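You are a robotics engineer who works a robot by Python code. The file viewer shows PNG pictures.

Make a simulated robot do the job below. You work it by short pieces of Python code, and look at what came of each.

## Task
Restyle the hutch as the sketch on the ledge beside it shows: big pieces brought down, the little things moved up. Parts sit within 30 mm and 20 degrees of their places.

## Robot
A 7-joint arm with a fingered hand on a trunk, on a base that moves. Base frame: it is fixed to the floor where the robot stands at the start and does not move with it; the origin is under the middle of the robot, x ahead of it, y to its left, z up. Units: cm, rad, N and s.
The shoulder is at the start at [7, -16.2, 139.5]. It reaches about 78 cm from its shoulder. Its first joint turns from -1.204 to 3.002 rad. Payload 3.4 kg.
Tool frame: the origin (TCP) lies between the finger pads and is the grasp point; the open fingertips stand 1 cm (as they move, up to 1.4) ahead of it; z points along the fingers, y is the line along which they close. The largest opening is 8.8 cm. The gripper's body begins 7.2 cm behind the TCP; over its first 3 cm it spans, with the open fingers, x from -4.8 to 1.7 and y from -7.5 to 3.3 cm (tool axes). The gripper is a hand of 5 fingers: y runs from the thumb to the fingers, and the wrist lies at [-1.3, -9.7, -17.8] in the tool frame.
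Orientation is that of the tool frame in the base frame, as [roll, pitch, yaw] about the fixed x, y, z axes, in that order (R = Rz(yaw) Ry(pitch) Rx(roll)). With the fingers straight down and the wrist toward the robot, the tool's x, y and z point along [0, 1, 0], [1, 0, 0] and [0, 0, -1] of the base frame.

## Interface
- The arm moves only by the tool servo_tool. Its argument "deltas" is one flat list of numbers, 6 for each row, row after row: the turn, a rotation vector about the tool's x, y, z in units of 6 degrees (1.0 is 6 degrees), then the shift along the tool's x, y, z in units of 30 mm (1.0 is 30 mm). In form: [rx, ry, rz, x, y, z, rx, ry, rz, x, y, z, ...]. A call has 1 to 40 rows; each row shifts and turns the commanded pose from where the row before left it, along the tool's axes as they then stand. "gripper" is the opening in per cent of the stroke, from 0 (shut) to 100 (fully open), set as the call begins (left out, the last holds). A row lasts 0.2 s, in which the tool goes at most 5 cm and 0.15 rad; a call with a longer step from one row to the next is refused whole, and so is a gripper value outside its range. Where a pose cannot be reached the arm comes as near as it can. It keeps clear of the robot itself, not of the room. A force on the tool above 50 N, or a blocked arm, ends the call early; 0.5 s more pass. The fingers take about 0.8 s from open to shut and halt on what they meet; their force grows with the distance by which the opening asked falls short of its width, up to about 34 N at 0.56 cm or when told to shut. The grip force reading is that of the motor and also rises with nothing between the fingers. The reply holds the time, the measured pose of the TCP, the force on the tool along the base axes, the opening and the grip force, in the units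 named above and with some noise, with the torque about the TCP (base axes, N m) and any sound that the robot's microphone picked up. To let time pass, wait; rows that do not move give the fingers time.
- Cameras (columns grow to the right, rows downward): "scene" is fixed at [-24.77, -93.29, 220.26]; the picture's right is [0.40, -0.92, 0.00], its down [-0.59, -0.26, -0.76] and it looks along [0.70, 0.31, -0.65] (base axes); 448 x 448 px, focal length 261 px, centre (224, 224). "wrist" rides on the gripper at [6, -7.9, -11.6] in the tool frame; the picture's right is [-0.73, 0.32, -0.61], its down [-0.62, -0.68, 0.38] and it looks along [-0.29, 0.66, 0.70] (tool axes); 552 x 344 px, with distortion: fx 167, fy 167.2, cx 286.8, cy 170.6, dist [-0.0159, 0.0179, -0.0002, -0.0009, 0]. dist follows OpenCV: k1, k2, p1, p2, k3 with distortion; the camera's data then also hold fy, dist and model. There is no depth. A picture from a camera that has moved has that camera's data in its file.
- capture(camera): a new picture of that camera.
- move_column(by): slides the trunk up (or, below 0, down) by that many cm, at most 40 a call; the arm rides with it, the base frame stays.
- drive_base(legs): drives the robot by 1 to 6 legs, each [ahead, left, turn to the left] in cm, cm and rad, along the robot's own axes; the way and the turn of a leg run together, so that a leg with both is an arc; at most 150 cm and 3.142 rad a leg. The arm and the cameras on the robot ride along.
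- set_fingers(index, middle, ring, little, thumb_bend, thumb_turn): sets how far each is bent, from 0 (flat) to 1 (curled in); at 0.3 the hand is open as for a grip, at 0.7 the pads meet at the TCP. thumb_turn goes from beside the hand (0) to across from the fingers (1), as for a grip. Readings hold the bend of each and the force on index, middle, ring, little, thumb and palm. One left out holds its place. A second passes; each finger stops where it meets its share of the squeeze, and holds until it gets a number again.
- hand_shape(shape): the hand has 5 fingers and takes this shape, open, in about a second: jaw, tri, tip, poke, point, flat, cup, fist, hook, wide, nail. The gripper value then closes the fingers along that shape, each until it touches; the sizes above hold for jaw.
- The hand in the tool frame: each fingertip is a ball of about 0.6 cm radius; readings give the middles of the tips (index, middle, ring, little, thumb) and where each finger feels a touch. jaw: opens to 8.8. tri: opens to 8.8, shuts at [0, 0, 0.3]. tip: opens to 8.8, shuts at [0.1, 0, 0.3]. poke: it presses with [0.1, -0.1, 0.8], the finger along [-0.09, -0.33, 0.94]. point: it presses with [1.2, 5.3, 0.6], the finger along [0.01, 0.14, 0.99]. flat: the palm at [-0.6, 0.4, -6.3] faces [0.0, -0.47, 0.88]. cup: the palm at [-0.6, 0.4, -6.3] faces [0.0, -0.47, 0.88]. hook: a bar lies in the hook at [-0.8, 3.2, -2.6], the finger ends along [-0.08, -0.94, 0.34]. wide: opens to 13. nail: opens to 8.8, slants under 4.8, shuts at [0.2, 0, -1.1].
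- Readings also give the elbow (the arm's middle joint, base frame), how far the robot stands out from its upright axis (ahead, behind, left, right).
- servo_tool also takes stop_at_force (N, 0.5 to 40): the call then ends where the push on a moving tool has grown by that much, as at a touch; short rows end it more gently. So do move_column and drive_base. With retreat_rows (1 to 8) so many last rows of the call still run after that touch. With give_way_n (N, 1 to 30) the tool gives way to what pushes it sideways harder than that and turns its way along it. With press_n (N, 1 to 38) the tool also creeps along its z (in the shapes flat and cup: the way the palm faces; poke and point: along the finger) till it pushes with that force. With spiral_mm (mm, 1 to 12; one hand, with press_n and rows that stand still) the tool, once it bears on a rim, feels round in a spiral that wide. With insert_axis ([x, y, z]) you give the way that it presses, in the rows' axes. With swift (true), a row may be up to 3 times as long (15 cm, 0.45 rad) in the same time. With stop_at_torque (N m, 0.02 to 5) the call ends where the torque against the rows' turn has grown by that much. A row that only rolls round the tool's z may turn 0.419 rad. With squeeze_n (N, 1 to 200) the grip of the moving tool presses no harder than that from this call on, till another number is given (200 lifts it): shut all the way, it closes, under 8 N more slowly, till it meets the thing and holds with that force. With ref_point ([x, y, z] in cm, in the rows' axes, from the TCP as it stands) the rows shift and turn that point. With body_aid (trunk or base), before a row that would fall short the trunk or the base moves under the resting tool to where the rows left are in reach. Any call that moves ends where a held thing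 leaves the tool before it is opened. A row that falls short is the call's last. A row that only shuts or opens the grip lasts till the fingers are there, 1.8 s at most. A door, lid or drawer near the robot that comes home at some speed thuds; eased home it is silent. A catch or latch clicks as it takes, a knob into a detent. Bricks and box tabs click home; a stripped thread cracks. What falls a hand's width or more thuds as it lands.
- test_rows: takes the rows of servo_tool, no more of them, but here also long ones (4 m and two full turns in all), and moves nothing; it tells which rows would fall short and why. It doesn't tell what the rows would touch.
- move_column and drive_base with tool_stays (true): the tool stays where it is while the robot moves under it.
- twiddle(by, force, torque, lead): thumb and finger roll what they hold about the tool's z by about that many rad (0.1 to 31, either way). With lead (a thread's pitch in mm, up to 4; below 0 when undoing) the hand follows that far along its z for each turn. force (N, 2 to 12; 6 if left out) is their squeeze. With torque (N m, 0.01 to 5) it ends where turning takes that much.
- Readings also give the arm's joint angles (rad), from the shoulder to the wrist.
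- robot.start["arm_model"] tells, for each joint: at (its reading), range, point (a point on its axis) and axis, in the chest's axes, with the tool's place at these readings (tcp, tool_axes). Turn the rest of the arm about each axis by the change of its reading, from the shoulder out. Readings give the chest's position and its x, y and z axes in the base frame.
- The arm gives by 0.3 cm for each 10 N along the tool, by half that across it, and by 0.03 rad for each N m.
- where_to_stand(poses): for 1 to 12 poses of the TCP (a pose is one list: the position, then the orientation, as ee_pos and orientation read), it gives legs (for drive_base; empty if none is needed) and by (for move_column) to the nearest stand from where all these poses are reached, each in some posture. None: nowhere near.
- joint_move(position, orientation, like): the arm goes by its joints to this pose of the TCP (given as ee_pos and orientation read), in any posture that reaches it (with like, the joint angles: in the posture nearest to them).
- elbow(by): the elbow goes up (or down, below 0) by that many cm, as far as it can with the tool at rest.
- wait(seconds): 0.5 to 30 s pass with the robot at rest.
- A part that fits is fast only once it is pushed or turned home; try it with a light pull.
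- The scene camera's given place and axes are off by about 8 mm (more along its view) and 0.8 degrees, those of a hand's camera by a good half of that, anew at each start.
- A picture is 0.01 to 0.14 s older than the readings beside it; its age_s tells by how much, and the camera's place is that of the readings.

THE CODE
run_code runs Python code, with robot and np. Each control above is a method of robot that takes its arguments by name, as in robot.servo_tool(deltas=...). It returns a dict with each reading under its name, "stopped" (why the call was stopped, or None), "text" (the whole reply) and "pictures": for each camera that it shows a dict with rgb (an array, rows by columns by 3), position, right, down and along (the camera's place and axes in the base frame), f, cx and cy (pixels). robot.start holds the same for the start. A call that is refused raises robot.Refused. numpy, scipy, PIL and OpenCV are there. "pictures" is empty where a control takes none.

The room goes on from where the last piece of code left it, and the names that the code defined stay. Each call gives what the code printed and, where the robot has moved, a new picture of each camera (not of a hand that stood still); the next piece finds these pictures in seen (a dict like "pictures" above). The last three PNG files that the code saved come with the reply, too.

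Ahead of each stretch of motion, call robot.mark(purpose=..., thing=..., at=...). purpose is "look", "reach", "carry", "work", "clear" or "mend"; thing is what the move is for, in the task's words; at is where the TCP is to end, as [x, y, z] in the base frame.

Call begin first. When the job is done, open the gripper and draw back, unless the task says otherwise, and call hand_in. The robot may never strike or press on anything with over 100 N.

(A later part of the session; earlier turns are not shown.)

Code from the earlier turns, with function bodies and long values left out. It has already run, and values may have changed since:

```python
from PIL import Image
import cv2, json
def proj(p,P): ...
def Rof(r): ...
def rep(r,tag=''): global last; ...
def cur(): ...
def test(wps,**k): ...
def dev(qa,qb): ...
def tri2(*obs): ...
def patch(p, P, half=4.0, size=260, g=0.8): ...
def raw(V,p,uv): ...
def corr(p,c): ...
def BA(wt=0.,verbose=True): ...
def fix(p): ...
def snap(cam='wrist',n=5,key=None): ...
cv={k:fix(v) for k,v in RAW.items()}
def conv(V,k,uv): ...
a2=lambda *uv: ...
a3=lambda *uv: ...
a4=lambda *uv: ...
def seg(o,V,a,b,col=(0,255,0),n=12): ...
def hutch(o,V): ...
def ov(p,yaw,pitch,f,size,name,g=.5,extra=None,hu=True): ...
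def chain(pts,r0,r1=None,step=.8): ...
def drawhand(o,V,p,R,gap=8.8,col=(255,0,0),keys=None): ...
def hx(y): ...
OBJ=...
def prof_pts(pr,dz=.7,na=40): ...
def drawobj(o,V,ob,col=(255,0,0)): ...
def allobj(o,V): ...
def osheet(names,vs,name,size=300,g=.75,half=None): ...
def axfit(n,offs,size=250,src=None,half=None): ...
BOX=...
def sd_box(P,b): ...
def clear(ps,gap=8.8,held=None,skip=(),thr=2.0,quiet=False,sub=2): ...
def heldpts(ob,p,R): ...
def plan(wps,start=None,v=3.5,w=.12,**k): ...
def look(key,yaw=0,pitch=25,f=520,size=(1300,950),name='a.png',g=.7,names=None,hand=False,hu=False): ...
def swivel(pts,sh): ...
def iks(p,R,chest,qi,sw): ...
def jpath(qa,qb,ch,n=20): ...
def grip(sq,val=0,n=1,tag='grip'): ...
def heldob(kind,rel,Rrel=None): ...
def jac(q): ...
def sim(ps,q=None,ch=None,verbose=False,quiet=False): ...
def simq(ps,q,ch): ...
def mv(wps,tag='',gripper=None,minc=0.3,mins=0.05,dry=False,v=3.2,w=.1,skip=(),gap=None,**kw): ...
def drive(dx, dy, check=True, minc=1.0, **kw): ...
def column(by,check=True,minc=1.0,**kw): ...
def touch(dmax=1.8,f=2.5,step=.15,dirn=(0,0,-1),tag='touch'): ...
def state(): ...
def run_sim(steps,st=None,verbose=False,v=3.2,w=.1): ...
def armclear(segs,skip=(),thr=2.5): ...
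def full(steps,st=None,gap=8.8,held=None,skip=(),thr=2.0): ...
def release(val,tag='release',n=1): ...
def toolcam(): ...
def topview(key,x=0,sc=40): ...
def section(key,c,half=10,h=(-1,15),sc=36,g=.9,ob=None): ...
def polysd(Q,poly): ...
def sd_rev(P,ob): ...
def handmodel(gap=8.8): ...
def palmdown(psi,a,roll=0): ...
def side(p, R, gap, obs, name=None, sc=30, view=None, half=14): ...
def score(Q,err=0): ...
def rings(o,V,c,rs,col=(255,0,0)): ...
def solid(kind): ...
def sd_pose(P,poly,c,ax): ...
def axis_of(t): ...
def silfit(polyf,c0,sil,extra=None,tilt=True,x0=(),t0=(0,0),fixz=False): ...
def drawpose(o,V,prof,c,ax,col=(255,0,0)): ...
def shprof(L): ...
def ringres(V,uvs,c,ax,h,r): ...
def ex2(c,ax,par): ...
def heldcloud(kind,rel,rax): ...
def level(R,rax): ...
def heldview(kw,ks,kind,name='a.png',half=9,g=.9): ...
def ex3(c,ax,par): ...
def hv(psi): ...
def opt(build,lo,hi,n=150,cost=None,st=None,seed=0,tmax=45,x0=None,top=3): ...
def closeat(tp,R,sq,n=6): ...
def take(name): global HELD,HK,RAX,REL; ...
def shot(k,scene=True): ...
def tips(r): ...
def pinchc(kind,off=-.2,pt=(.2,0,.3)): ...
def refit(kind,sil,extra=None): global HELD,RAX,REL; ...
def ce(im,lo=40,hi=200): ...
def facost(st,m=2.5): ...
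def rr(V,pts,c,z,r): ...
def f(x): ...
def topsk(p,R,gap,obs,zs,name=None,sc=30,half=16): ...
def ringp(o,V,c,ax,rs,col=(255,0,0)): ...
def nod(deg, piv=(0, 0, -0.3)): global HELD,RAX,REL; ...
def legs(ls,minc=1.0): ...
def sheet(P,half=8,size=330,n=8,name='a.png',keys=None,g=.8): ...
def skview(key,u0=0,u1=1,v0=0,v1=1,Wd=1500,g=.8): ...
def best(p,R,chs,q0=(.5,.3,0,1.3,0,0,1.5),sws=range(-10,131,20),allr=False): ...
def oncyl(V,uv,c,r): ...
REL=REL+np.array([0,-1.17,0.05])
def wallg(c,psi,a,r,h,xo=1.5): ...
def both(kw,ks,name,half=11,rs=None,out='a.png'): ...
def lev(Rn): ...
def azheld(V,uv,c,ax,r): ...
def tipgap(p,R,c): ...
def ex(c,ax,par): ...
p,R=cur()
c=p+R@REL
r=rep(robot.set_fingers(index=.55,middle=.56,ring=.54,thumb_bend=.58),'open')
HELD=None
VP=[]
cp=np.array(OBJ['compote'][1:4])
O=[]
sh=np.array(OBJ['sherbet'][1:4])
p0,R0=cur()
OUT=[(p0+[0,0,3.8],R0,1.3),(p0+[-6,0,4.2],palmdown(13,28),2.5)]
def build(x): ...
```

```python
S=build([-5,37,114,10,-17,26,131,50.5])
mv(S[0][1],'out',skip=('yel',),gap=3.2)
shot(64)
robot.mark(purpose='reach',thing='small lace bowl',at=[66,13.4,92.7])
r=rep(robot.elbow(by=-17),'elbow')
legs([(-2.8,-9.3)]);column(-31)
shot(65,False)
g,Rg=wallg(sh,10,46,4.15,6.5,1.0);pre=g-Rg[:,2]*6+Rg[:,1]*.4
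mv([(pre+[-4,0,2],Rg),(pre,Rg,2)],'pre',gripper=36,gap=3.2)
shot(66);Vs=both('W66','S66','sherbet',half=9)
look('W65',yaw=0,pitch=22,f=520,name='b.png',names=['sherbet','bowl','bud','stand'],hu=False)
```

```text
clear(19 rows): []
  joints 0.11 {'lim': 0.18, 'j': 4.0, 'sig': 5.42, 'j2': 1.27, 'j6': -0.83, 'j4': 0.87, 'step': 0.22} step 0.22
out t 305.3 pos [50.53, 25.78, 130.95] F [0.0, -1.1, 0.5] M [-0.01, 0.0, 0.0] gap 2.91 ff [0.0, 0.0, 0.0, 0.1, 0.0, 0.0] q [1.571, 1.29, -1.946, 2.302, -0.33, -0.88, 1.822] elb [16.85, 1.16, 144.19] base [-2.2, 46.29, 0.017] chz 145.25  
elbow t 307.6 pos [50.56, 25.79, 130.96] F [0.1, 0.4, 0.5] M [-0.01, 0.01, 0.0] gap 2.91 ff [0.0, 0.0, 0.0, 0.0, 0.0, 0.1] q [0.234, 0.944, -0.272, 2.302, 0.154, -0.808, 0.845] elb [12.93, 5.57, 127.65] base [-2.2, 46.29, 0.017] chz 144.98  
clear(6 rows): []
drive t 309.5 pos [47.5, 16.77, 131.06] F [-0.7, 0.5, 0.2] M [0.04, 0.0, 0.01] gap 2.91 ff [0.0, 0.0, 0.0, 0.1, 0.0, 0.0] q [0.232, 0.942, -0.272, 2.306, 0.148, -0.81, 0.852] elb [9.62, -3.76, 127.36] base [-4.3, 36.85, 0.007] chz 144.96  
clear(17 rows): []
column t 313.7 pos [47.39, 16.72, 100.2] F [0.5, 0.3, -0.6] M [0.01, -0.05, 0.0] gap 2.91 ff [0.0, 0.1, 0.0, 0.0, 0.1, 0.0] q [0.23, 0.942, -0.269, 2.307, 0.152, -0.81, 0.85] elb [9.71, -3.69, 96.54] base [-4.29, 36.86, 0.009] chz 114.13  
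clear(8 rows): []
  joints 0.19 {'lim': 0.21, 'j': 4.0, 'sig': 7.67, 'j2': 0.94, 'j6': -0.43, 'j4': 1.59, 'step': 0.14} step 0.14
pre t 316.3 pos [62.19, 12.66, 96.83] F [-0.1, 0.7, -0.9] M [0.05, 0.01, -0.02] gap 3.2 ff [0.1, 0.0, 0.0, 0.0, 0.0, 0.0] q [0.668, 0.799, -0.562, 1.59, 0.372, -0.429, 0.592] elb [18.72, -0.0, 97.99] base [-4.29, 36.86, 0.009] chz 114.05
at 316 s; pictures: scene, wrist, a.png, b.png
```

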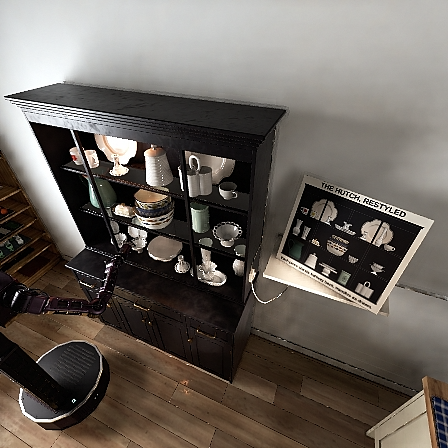

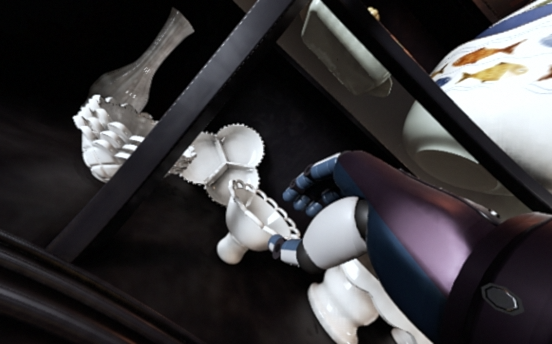

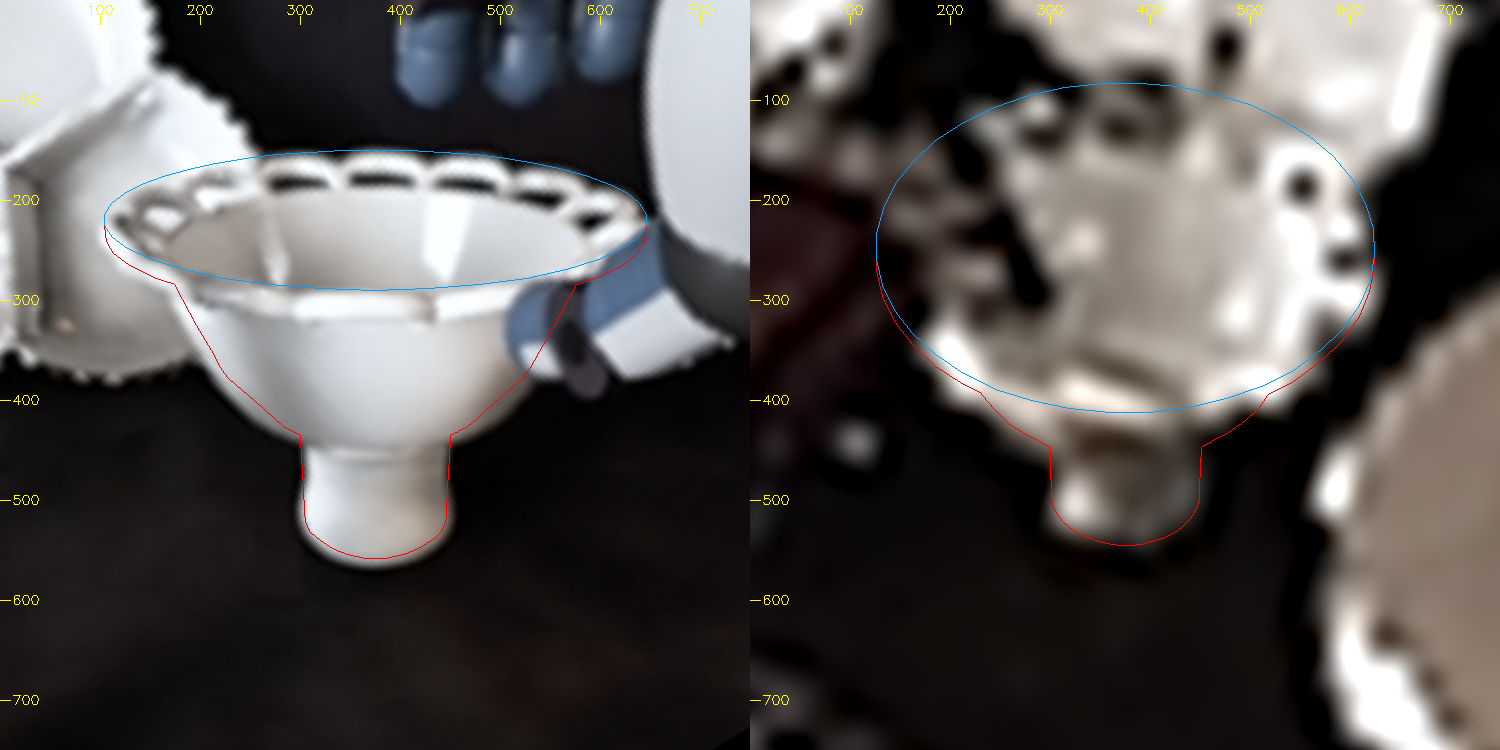

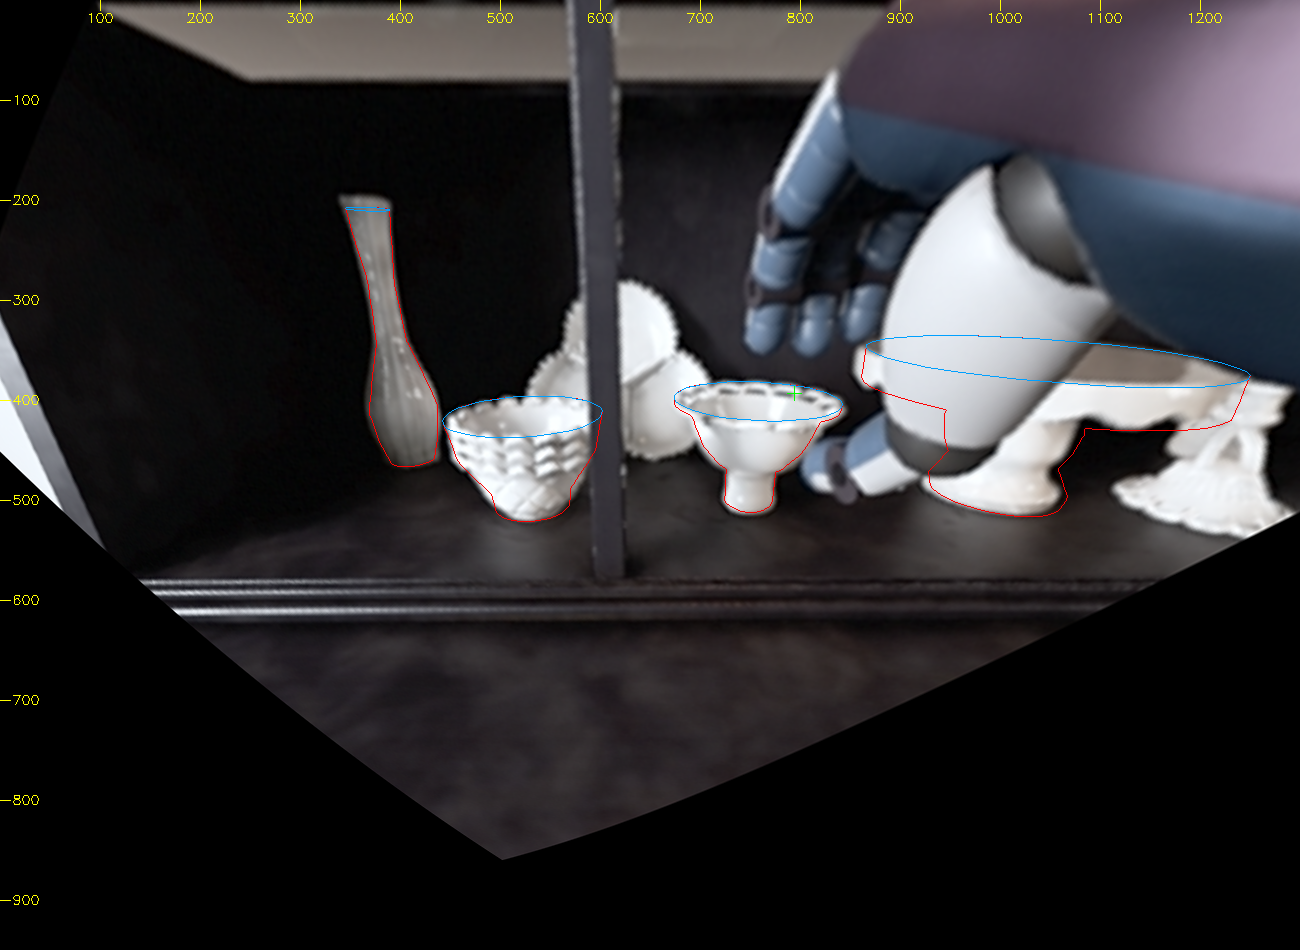

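```python
sh=np.array([70.15,13.15,86.2]);OBJ['sherbet']=('sherbet',*sh)
g,Rg=wallg(sh,10,46,4.08,6.4,1.2)
r=mv([(g+Rg[:,1]*.3,Rg,1.0)],'in',skip=('sherbet',),stop_at_force=2.5,gap=3.2)
assert not r['stopped']
r=closeat(g,Rg,20,n=5);r=rep(robot.wait(seconds=.7),'w');tips(r)
take('sherbet');shot(67,False)
robot.mark(purpose='carry',thing='small lace bowl',at=[70,-51,127.5])
assert r['gripper_force']>12
r=mv([(g+[-.3,0,2.8],Rg,1.0),(g+[-8,-.8,5.5],Rg,2.2),((47,9,103),palmdown(3,46),2.8)],'lift',minc=-.5);tips(r)
shot(68);Vs=heldview('W68','S68','sherbet',half=9)
```

```text
clear(8 rows): []
  joints 0.28 {'lim': 0.92, 'j': 4.0, 'sig': 6.51, 'j2': 0.8, 'j6': -0.27, 'j4': 1.3, 'step': 0.05} step 0.05
in t 319.2 pos [66.29, 13.43, 92.8] F [-0.2, -1.0, -0.4] M [0.04, 0.03, 0.0] gap 3.2 ff [0.1, 0.0, 0.1, 0.1, 0.1, 0.0] q [0.75, 0.672, -0.646, 1.311, 0.368, -0.269, 0.525] elb [21.57, 3.12, 97.1] base [-4.29, 36.86, 0.007] chz 114.05  
close t 321.3 pos [65.92, 13.72, 92.75] F [0.1, -0.4, 0.1] M [0.02, 0.08, -0.02] gap 0.02 ff [10.8, 4.2, 1.1, 0.0, 17.9, 0.1] q [0.738, 0.672, -0.635, 1.337, 0.36, -0.298, 0.529] elb [21.49, 2.9, 96.97] base [-4.29, 36.86, 0.009] chz 114.05  
   [[0.36, 0.24, 0.28], [-0.85, -0.09, 0.18], [-2.35, 0.0, 0.02], [-3.48, 0.65, -0.99], [0.39, -0.94, 0.22]] [[0.78, -0.07, 0.13], [-0.75, -0.34, 0.12], [-2.46, -0.5, -0.09], None, [0.22, -0.65, 0.31]] [-0.17, -0.27, 0.64] 20.1
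w t 322.0 pos [65.92, 13.7, 92.73] F [0.7, 0.9, -0.8] M [0.0, 0.05, 0.01] gap 0.02 ff [11.5, 4.4, 1.2, 0.0, 18.8, 0.0] q [0.738, 0.672, -0.635, 1.337, 0.36, -0.298, 0.529] elb [21.49, 2.9, 96.97] base [-4.29, 36.86, 0.007] chz 114.05  
   [[0.36, 0.24, 0.28], [-0.89, -0.06, 0.23], [-2.35, 0.0, 0.02], [-3.5, 0.59, -1.0], [0.1, -0.98, 0.16]] [[0.62, 0.16, 0.07], [-0.75, -0.54, 0.02], [-2.43, -0.41, -0.08], None, [0.01, -0.61, 0.31]] mean [-0.2, -0.34, 0.06] gf 19.9
clear(13 rows): [(0.1, 'floor', 'HELD', 0)]
  joints 0.22 {'lim': 0.23, 'j': 4.0, 'sig': 6.54, 'j2': 1.1, 'j6': -0.29, 'j4': 1.32, 'step': 0.11} step 0.11
lift t 325.7 pos [46.88, 9.25, 102.7] F [1.1, -0.3, -2.7] M [0.02, 0.07, -0.03] gap 0.02 ff [14.0, 5.7, 1.6, 0.9, 21.1, 0.1] q [0.072, 1.103, -0.023, 2.295, 0.229, -0.785, 0.929] elb [6.65, -6.54, 100.18] base [-4.29, 36.86, 0.007] chz 113.86  
  off by [-0.12  0.25 -0.3 ] 0.6
   [[0.51, 0.22, 0.24], [-0.98, -0.12, 0.2], [-2.24, 0.08, 0.13], [-3.59, 0.7, -1.08], [0.13, -0.97, 0.31]] [[0.68, 0.08, 0.1], [-0.85, -0.42, 0.16], [-2.53, -0.25, -0.01], [-3.6, 0.34, -0.93], [0.0, -0.7, 0.45]] mean None gf 20.5
held base [51.12  8.13 96.25] axis [-0.02  0.01  1.  ]
at 326 s; pictures: scene, wrist, a.png
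```

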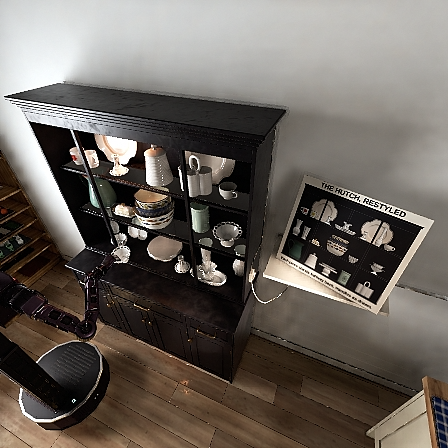

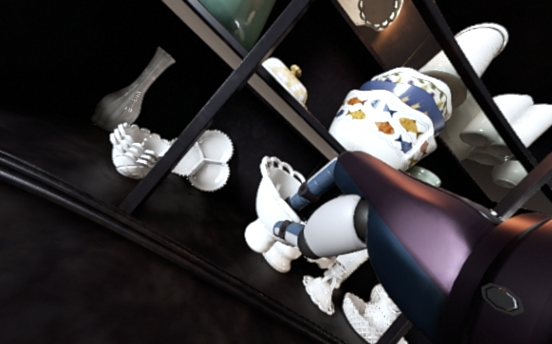

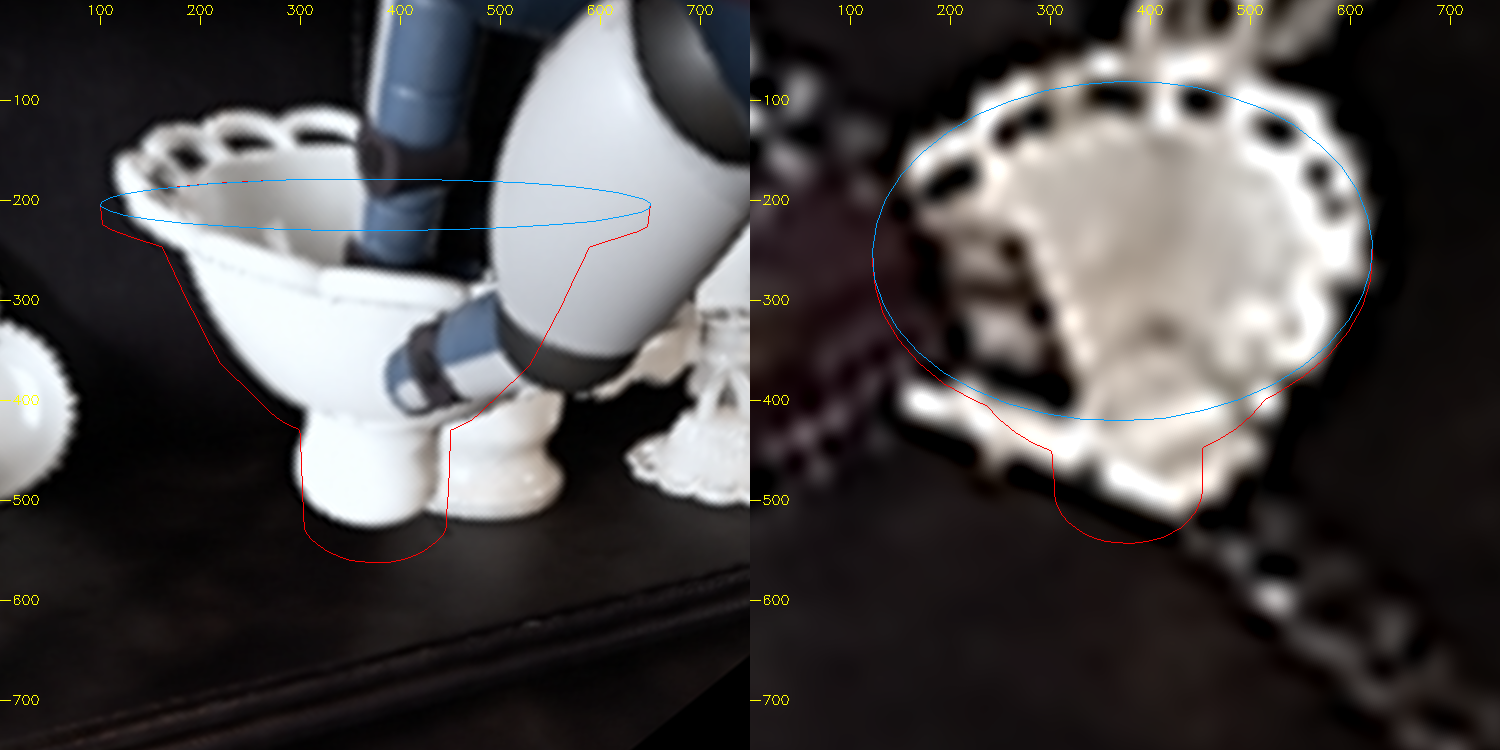

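```python
sil=[(Vs[0],[(113,175),(135,218),(205,290),(245,365),(296,410),(293,470),(320,512),(375,527),(420,510),(440,470),(160,124),(240,112),(320,107)],1.),(Vs[1],[(160,160),(260,70),(440,48),(580,100),(628,210),(590,340),(530,470),(440,520),(150,410)],.35)]
refit('sherbet',sil,pinchc('sherbet',pt=(.1,-.35,.25)))
Vs=heldview('W68','S68','sherbet',half=9)
Rt=lev(palmdown(0,46));t=cp+[0,0,4.2]-Rt@REL;print('a',np.degrees(np.arccos(-Rt[2,2])),'x axis',Rt[:,0],t,Rt@REL)
O=[side(t,Rt,gp,[OBJ['compote'],('sherbet',*(cp+[0,0,4.2]))],sc=28,half=13) for gp in (.3,2.6)]
Image.fromarray(np.hstack(O)).save('b.png')
```

```text
fit c [52.48  8.02 96.95] axis [-0.27 -0.02  0.96] tilt 16.0 par [] rms 0.13
held base [52.48  8.02 96.95] axis [-0.27 -0.02  0.96]
a 30.462515637907387 x axis [-0.    1.   -0.01] [ 70.36 -50.66 128.05] [ 3.74 -1.54 -7.05]
at 326 s; pictures: a.png, b.png
```

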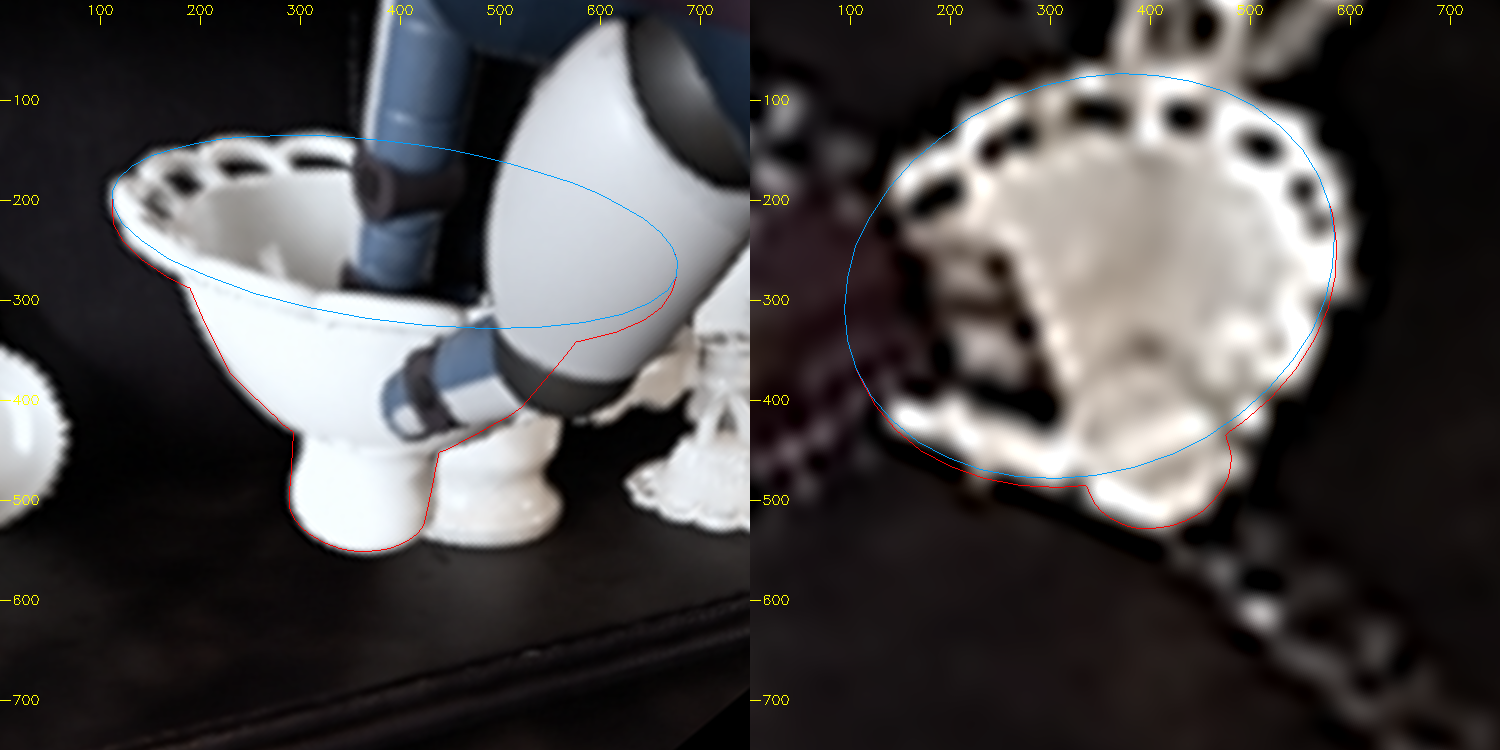

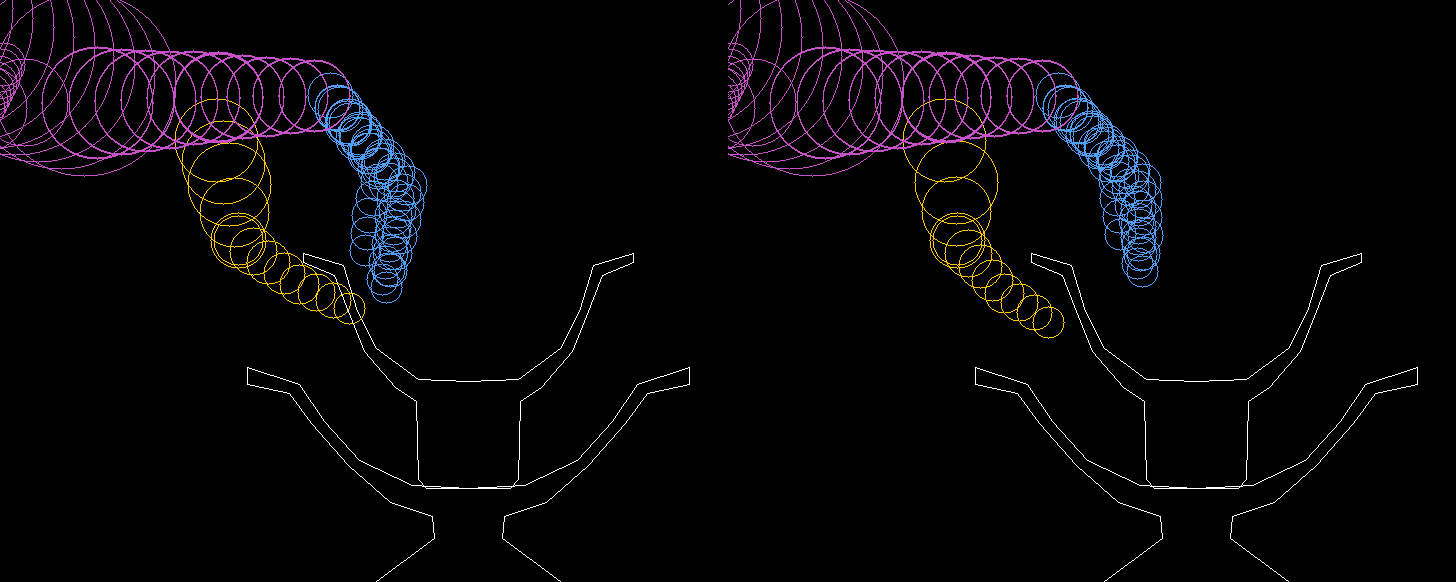

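```python
def build(x):
    bx,by,col,psi,e=x
    Rt=lev(palmdown(psi,46));t=cp+[0,0,4.2]-Rt@REL
    S=[('base',[bx+4.3,by-36.9,0]),('base',[0,0,col])]
    if abs(e)>3: S+=[('elbow',e)]
    return S+[('arm',[((52,-51,134.5),Rt),(t+[-1,0,6],Rt),(t+[0,0,1],Rt),(t,Rt)])]
x=opt(build,[-6,-36,20,-8,-1],[-3,-22,31,10,12],n=100,cost=lambda x,s:.02*(abs(x[4])>3),tmax=35)
s=full(build(x),gap=.5,held=HELD,skip=('compote',))
```

```text
0.145 [ -3.  -25.9  31.   -5.7   7.9] 0.16 {'lim': 0.17, 'j': 6.0, 'sig': 5.57, 'j2': 1.39, 'j6': -0.75, 'j4': 1.19, 'step': 0.17} [ 1.07  0.57 -0.81  1.19  0.34 -0.8   0.68]
0.141 [ -3.4 -24.2  30.7  -7.7   8.3] 0.16 {'lim': 0.18, 'j': 6.0, 'sig': 5.57, 'j2': 1.4, 'j6': -0.75, 'j4': 1.15, 'step': 0.17} [ 1.09  0.57 -0.81  1.15  0.34 -0.79  0.69]
0.14 [ -3.1 -26.8  31.   -4.6   7.8] 0.16 {'lim': 0.16, 'j': 6.0, 'sig': 5.57, 'j2': 1.38, 'j6': -0.75, 'j4': 1.19, 'step': 0.17} [ 1.07  0.56 -0.81  1.19  0.35 -0.8   0.66]
100 tries
 elbow [ 0.35  1.39 -0.49  2.29 -0.04 -0.76  1.42] sw 86
 arm {'lim': 0.17, 'j': 6.0, 'sig': 5.73, 'j2': 1.39, 'j6': -0.76, 'j4': 1.19, 'step': 0.17} err 0 step 0.17 end [ 1.07  0.57 -0.81  1.19  0.34 -0.8   0.68] sw 55
score 0.16 {'lim': 0.17, 'j': 6.0, 'sig': 5.57, 'j2': 1.39, 'j6': -0.75, 'j4': 1.19, 'step': 0.17}
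clear(22 rows): []
clear(12 rows): []
clear(13 rows): []
forearm: []
at 326 s; pictures: none, as the robot has not moved
```

```python
def build(x):
    bx,by,col,psi,e=x
    Rt=lev(palmdown(psi,46));t=cp+[0,0,4.2]-Rt@REL
    S=[('base',[bx+4.3,by-36.9,0]),('base',[0,0,col])]
    return S+[('arm',[((58,-51,134),palmdown(psi,42)),(t+[-1,0,6],Rt),(t+[0,0,1],Rt),(t,Rt)])]
for x in ([-4,-26,31,-3,0],[-4,-28,30,0,0]): s=full(build(x),gap=.5,held=HELD,skip=(),thr=2.5)
```

```text
arm {'lim': 0.22, 'j': 4.0, 'sig': 7.82, 'j2': 1.1, 'j6': -0.76, 'j4': 1.11, 'step': 0.19} err 0 step 0.19 end [ 1.04  0.5  -0.64  1.11  0.39 -0.76  0.45] sw 45
score 0.14 {'lim': 0.22, 'j': 4.0, 'sig': 7.82, 'j2': 1.1, 'j6': -0.76, 'j4': 1.11, 'step': 0.19}
clear(22 rows): []
clear(12 rows): []
clear(11 rows): [(-0.1, 'o:compote', 'HELD', 10), (2.4, 'o:compote', 'thumb', 10)]
forearm: []
 arm {'lim': 0.22, 'j': 4.0, 'sig': 7.82, 'j2': 1.1, 'j6': -0.78, 'j4': 1.14, 'step': 0.19} err 0 step 0.19 end [ 1.06  0.49 -0.66  1.14  0.44 -0.78  0.42] sw 46
score 0.14 {'lim': 0.22, 'j': 4.0, 'sig': 7.82, 'j2': 1.1, 'j6': -0.78, 'j4': 1.14, 'step': 0.19}
clear(23 rows): []
clear(12 rows): []
clear(11 rows): [(-0.1, 'o:compote', 'HELD', 10), (2.4, 'o:compote', 'thumb', 10)]
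forearm: []
at 326 s; pictures: none, as the robot has not moved
```

```python
legs([(-.5,-64)]);column(30.8);shot(69)
Rt=lev(palmdown(-2,46));t=cp+[0,0,4.2]-Rt@REL
r=mv([((58,-50.5,134),palmdown(-2,42),2.8),(t+[-.5,0,5.8],Rt,2.2),(t+[0,0,4.5],Rt,1.5)],'in',minc=.8,gap=.5);tips(r)
shot(70);Vs=heldview('W70','S70','sherbet',half=9)
Vc=both('W70','S70','compote',half=10,rs=[(4.2,2)],out='b.png')
Vd=both('W69','S69','compote',half=10,rs=[(4.2,2)],out='c.png')
```

```text
clear(34 rows): []
drive t 330.1 pos [46.58, -55.52, 102.79] F [0.5, 0.7, -2.8] M [0.04, 0.09, 0.02] gap 0.02 ff [14.4, 6.5, 0.4, 2.6, 22.6, 0.0] q [0.068, 1.103, -0.021, 2.293, 0.229, -0.784, 0.929] elb [6.28, -71.59, 100.28] base [-4.82, -27.37, 0.012] chz 113.93  
clear(17 rows): []
column t 334.3 pos [46.68, -55.65, 133.36] F [0.7, -0.2, -2.9] M [0.01, 0.09, -0.04] gap 0.02 ff [12.0, 7.7, 1.2, 0.3, 21.1, 0.0] q [0.065, 1.101, -0.023, 2.292, 0.223, -0.78, 0.93] elb [6.11, -71.21, 131.04] base [-4.82, -27.37, 0.012] chz 144.88  
clear(13 rows): []
  joints 0.18 {'lim': 0.22, 'j': 4.0, 'sig': 7.86, 'j2': 1.1, 'j6': -0.78, 'j4': 1.12, 'step': 0.15} step 0.15
in t 338.2 pos [70.45, -50.31, 132.64] F [0.0, -0.4, -1.9] M [0.02, 0.08, 0.02] gap 0.02 ff [9.9, 8.4, 1.9, 1.5, 20.0, 0.0] q [1.114, 0.469, -0.602, 1.141, 0.398, -0.878, 0.41] elb [28.74, -56.27, 134.34] base [-4.82, -27.37, 0.012] chz 144.79  
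   [[0.58, 0.27, 0.47], [-0.87, -0.1, 0.1], [-2.25, -0.08, 0.06], [-3.54, 0.35, -1.16], [0.02, -1.01, 0.18]] [[0.77, 0.24, 0.34], [-0.83, -0.37, 0.08], [-2.37, -0.34, -0.07], [-3.51, 0.1, -0.86], [-0.05, -0.72, 0.34]] mean None gf 19.4
held base [ 74.14 -51.99 125.6 ] axis [-0.  0.  1.]
at 338 s; pictures: scene, wrist, a.png, b.png, c.png
```

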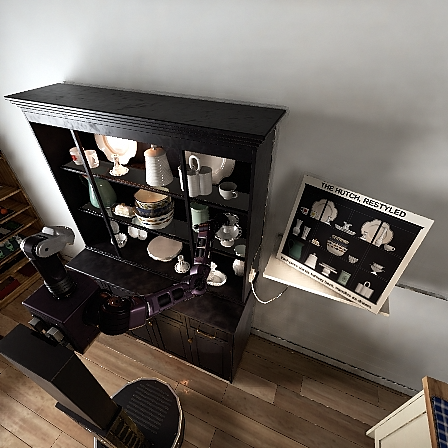

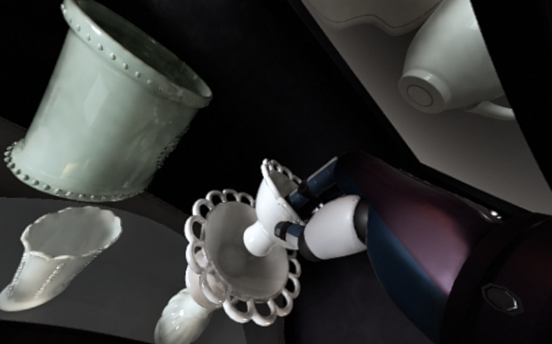

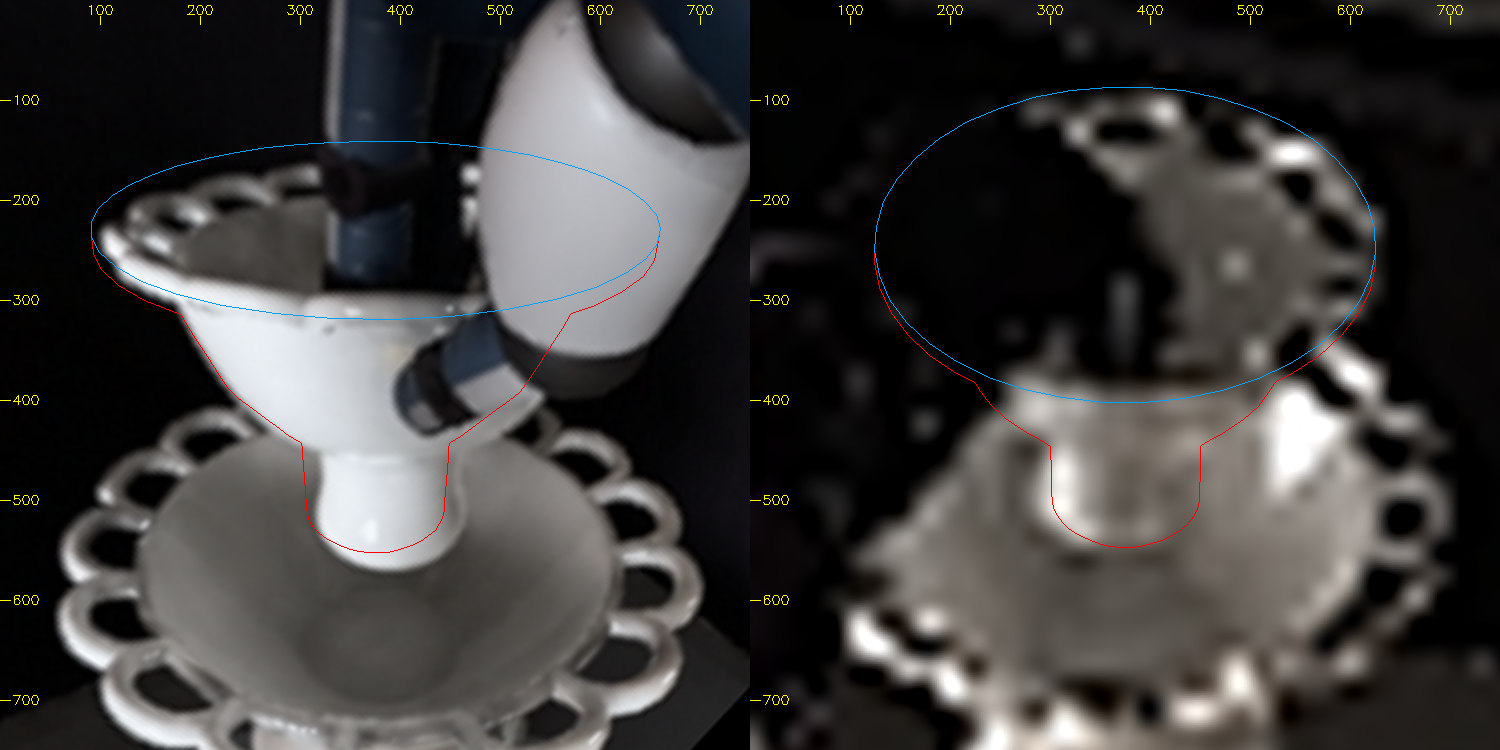

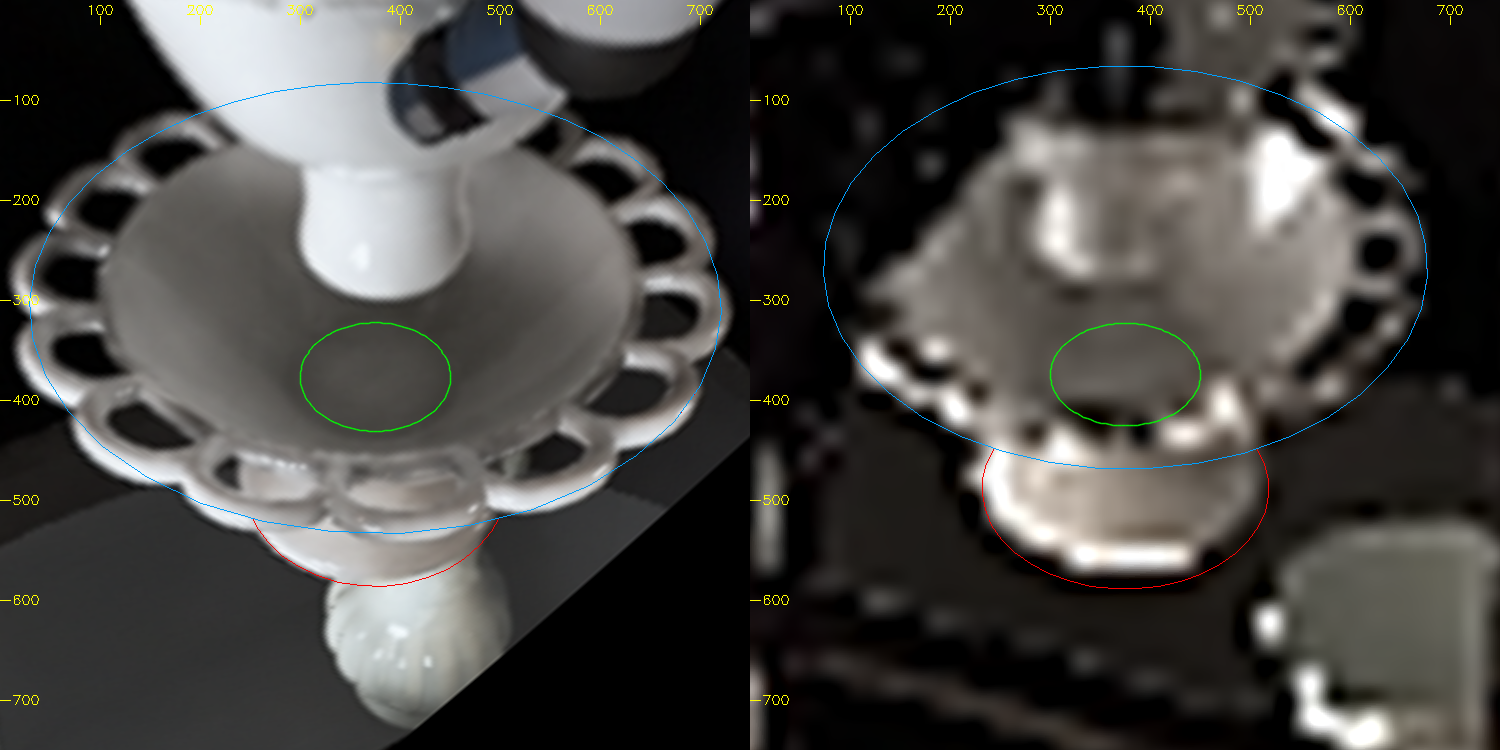

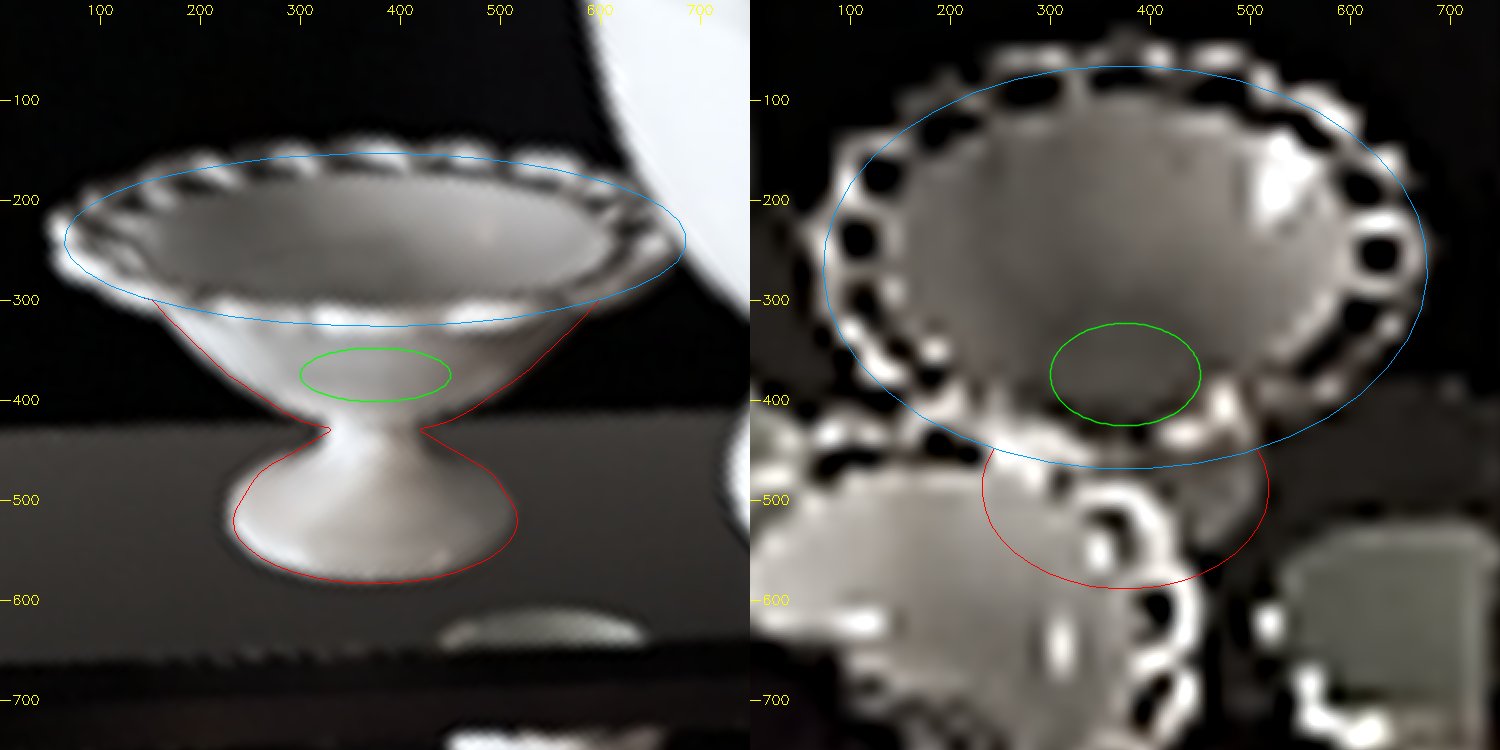

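```python
sil=[(Vs[0],[(98,243),(113,277),(182,315),(215,375),(260,425),(315,510),(350,563),(395,572),(440,556),(467,505),(160,195),(235,177),(300,167)],1.),(Vs[1],[(410,98),(545,140),(625,225),(628,300),(285,500),(370,550)],.35)]
refit('sherbet',sil,pinchc('sherbet',pt=(.1,-.35,.25)))
cp=np.array([74.15,-52.0,116.8]);OBJ['compote']=('compote',*cp)
p,R=cur();Rt=lev(R);t=cp+[0,0,4.2]-Rt@REL;print(np.degrees(np.arccos(-Rt[2,2])),t)
r=mv([(t+[0,0,3],Rt,1.0),(t+[0,0,1.0],Rt,1.0)],'down',minc=.5,gap=.5,w=.06);tips(r)
shot(71);Vs=heldview('W71','S71','sherbet',half=9)
Vc=both('W71','S71','compote',half=10,rs=[(4.2,2)],out='b.png')
```

```text
fit c [ 73.39 -51.99 125.48] axis [ 0.09 -0.01  1.  ] tilt 5.1 par [] rms 0.07
35.688861882634924 [ 70.58 -50.26 127.85]
clear(6 rows): [(0.9, 'o:compote', 'HELD', 5)]
  joints 0.28 {'lim': 0.54, 'j': 6.0, 'sig': 8.58, 'j2': 0.47, 'j6': -0.71, 'j4': 1.14, 'step': 0.05} step 0.05
down t 339.9 pos [70.5, -50.27, 128.96] F [-0.7, -0.5, -2.1] M [0.04, 0.08, -0.02] gap 0.02 ff [15.7, 6.4, 3.1, 2.1, 24.6, 0.1] q [0.993, 0.468, -0.578, 1.169, 0.274, -0.726, 0.485] elb [27.36, -56.3, 131.46] base [-4.82, -27.37, 0.012] chz 144.79  
   [[0.56, 0.22, 0.37], [-0.87, -0.1, 0.1], [-2.25, -0.08, 0.06], [-3.54, 0.35, -1.16], [0.06, -1.06, 0.25]] [[0.79, 0.12, 0.09], [-0.95, -0.46, 0.03], [-2.34, -0.31, -0.06], [-3.52, 0.01, -0.81], [-0.14, -0.8, 0.29]] mean None gf 19.9
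held base [ 74.04 -51.99 122.09] axis [ 0. -0.  1.]
at 340 s; pictures: scene, wrist, a.png, b.png
```

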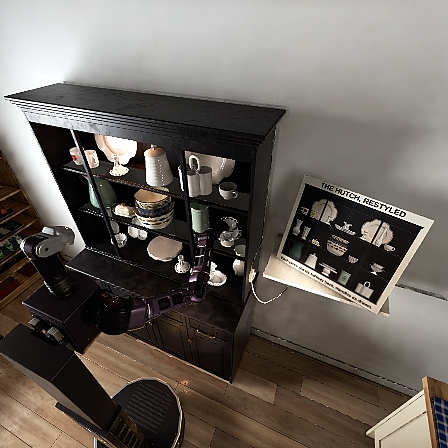

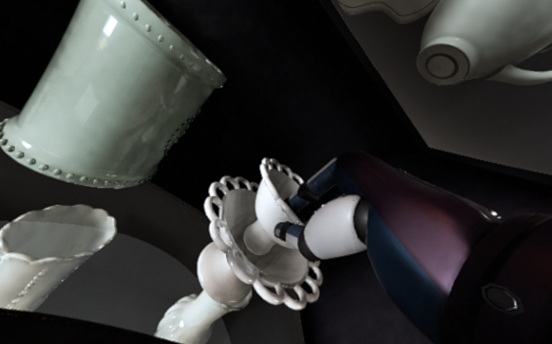

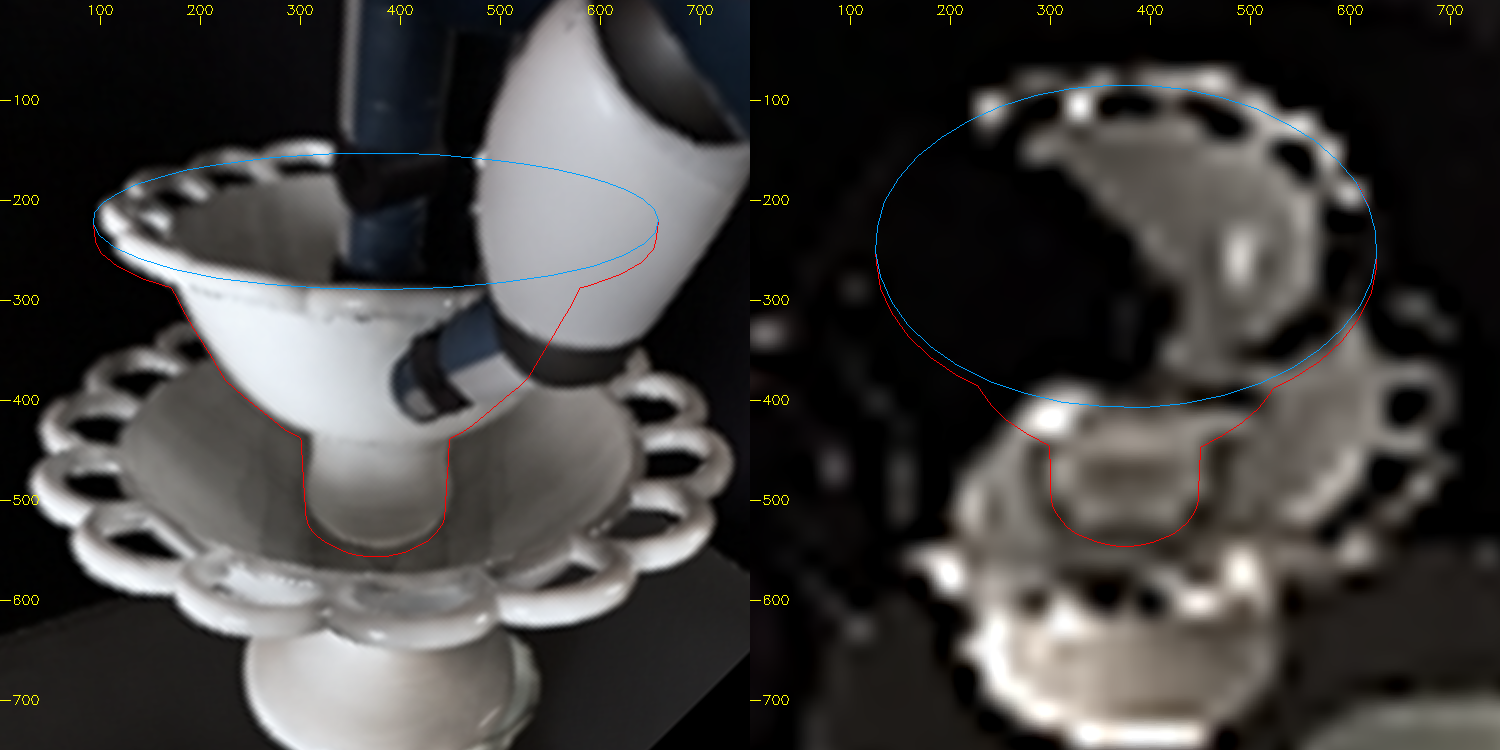

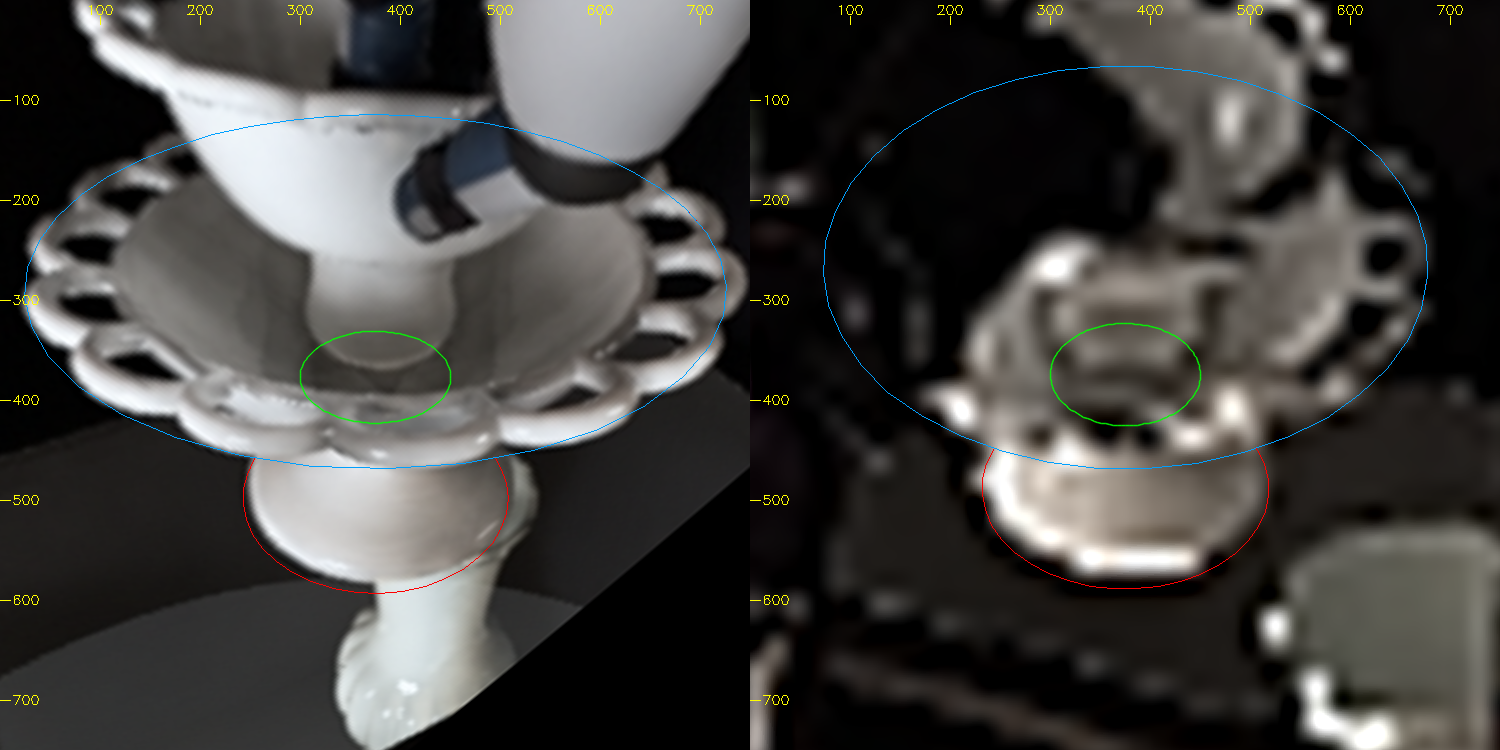

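```python
r=touch(1.8,f=2.6,step=.12);r=rep(robot.wait(seconds=.5),'w');tips(r)
shot(72);Vs=heldview('W72','S72','sherbet',half=11)
```

```text
touch t 343.2 pos [70.38, -50.29, 127.72] F [-0.1, -0.1, -0.5] M [0.01, 0.07, -0.03] gap 0.02 ff [16.7, 5.3, 3.3, 3.3, 24.9, 0.0] q [0.983, 0.476, -0.609, 1.157, 0.262, -0.695, 0.522] elb [27.09, -56.17, 130.94] base [-4.82, -27.37, 0.011] chz 144.71 STOP stopped in row 14: the force on the tool changed by as much as was asked; the commanded pose now lies on the row's line, as far along as the tool got
w t 343.7 pos [70.38, -50.26, 127.71] F [-1.0, -0.4, -0.8] M [0.02, 0.02, 0.0] gap 0.02 ff [12.5, 6.5, 2.8, 2.0, 21.4, 0.0] q [0.981, 0.476, -0.607, 1.159, 0.26, -0.695, 0.524] elb [26.91, -56.32, 130.67] base [-4.82, -27.38, 0.012] chz 144.71  
   [[0.65, 0.26, 0.37], [-0.81, -0.05, 0.04], [-2.4, -0.15, 0.05], [-3.48, 0.26, -1.1], [0.11, -0.99, 0.21]] [[0.75, 0.07, 0.2], [-0.77, -0.44, 0.06], [-2.46, -0.48, -0.09], [-3.53, 0.0, -0.8], [0.02, -0.73, 0.38]] mean [-0.44, -0.02, -0.43] gf 20.0
held base [ 73.92 -52.   120.84] axis [ 0. -0.  1.]
at 344 s; pictures: scene, wrist, a.png
```

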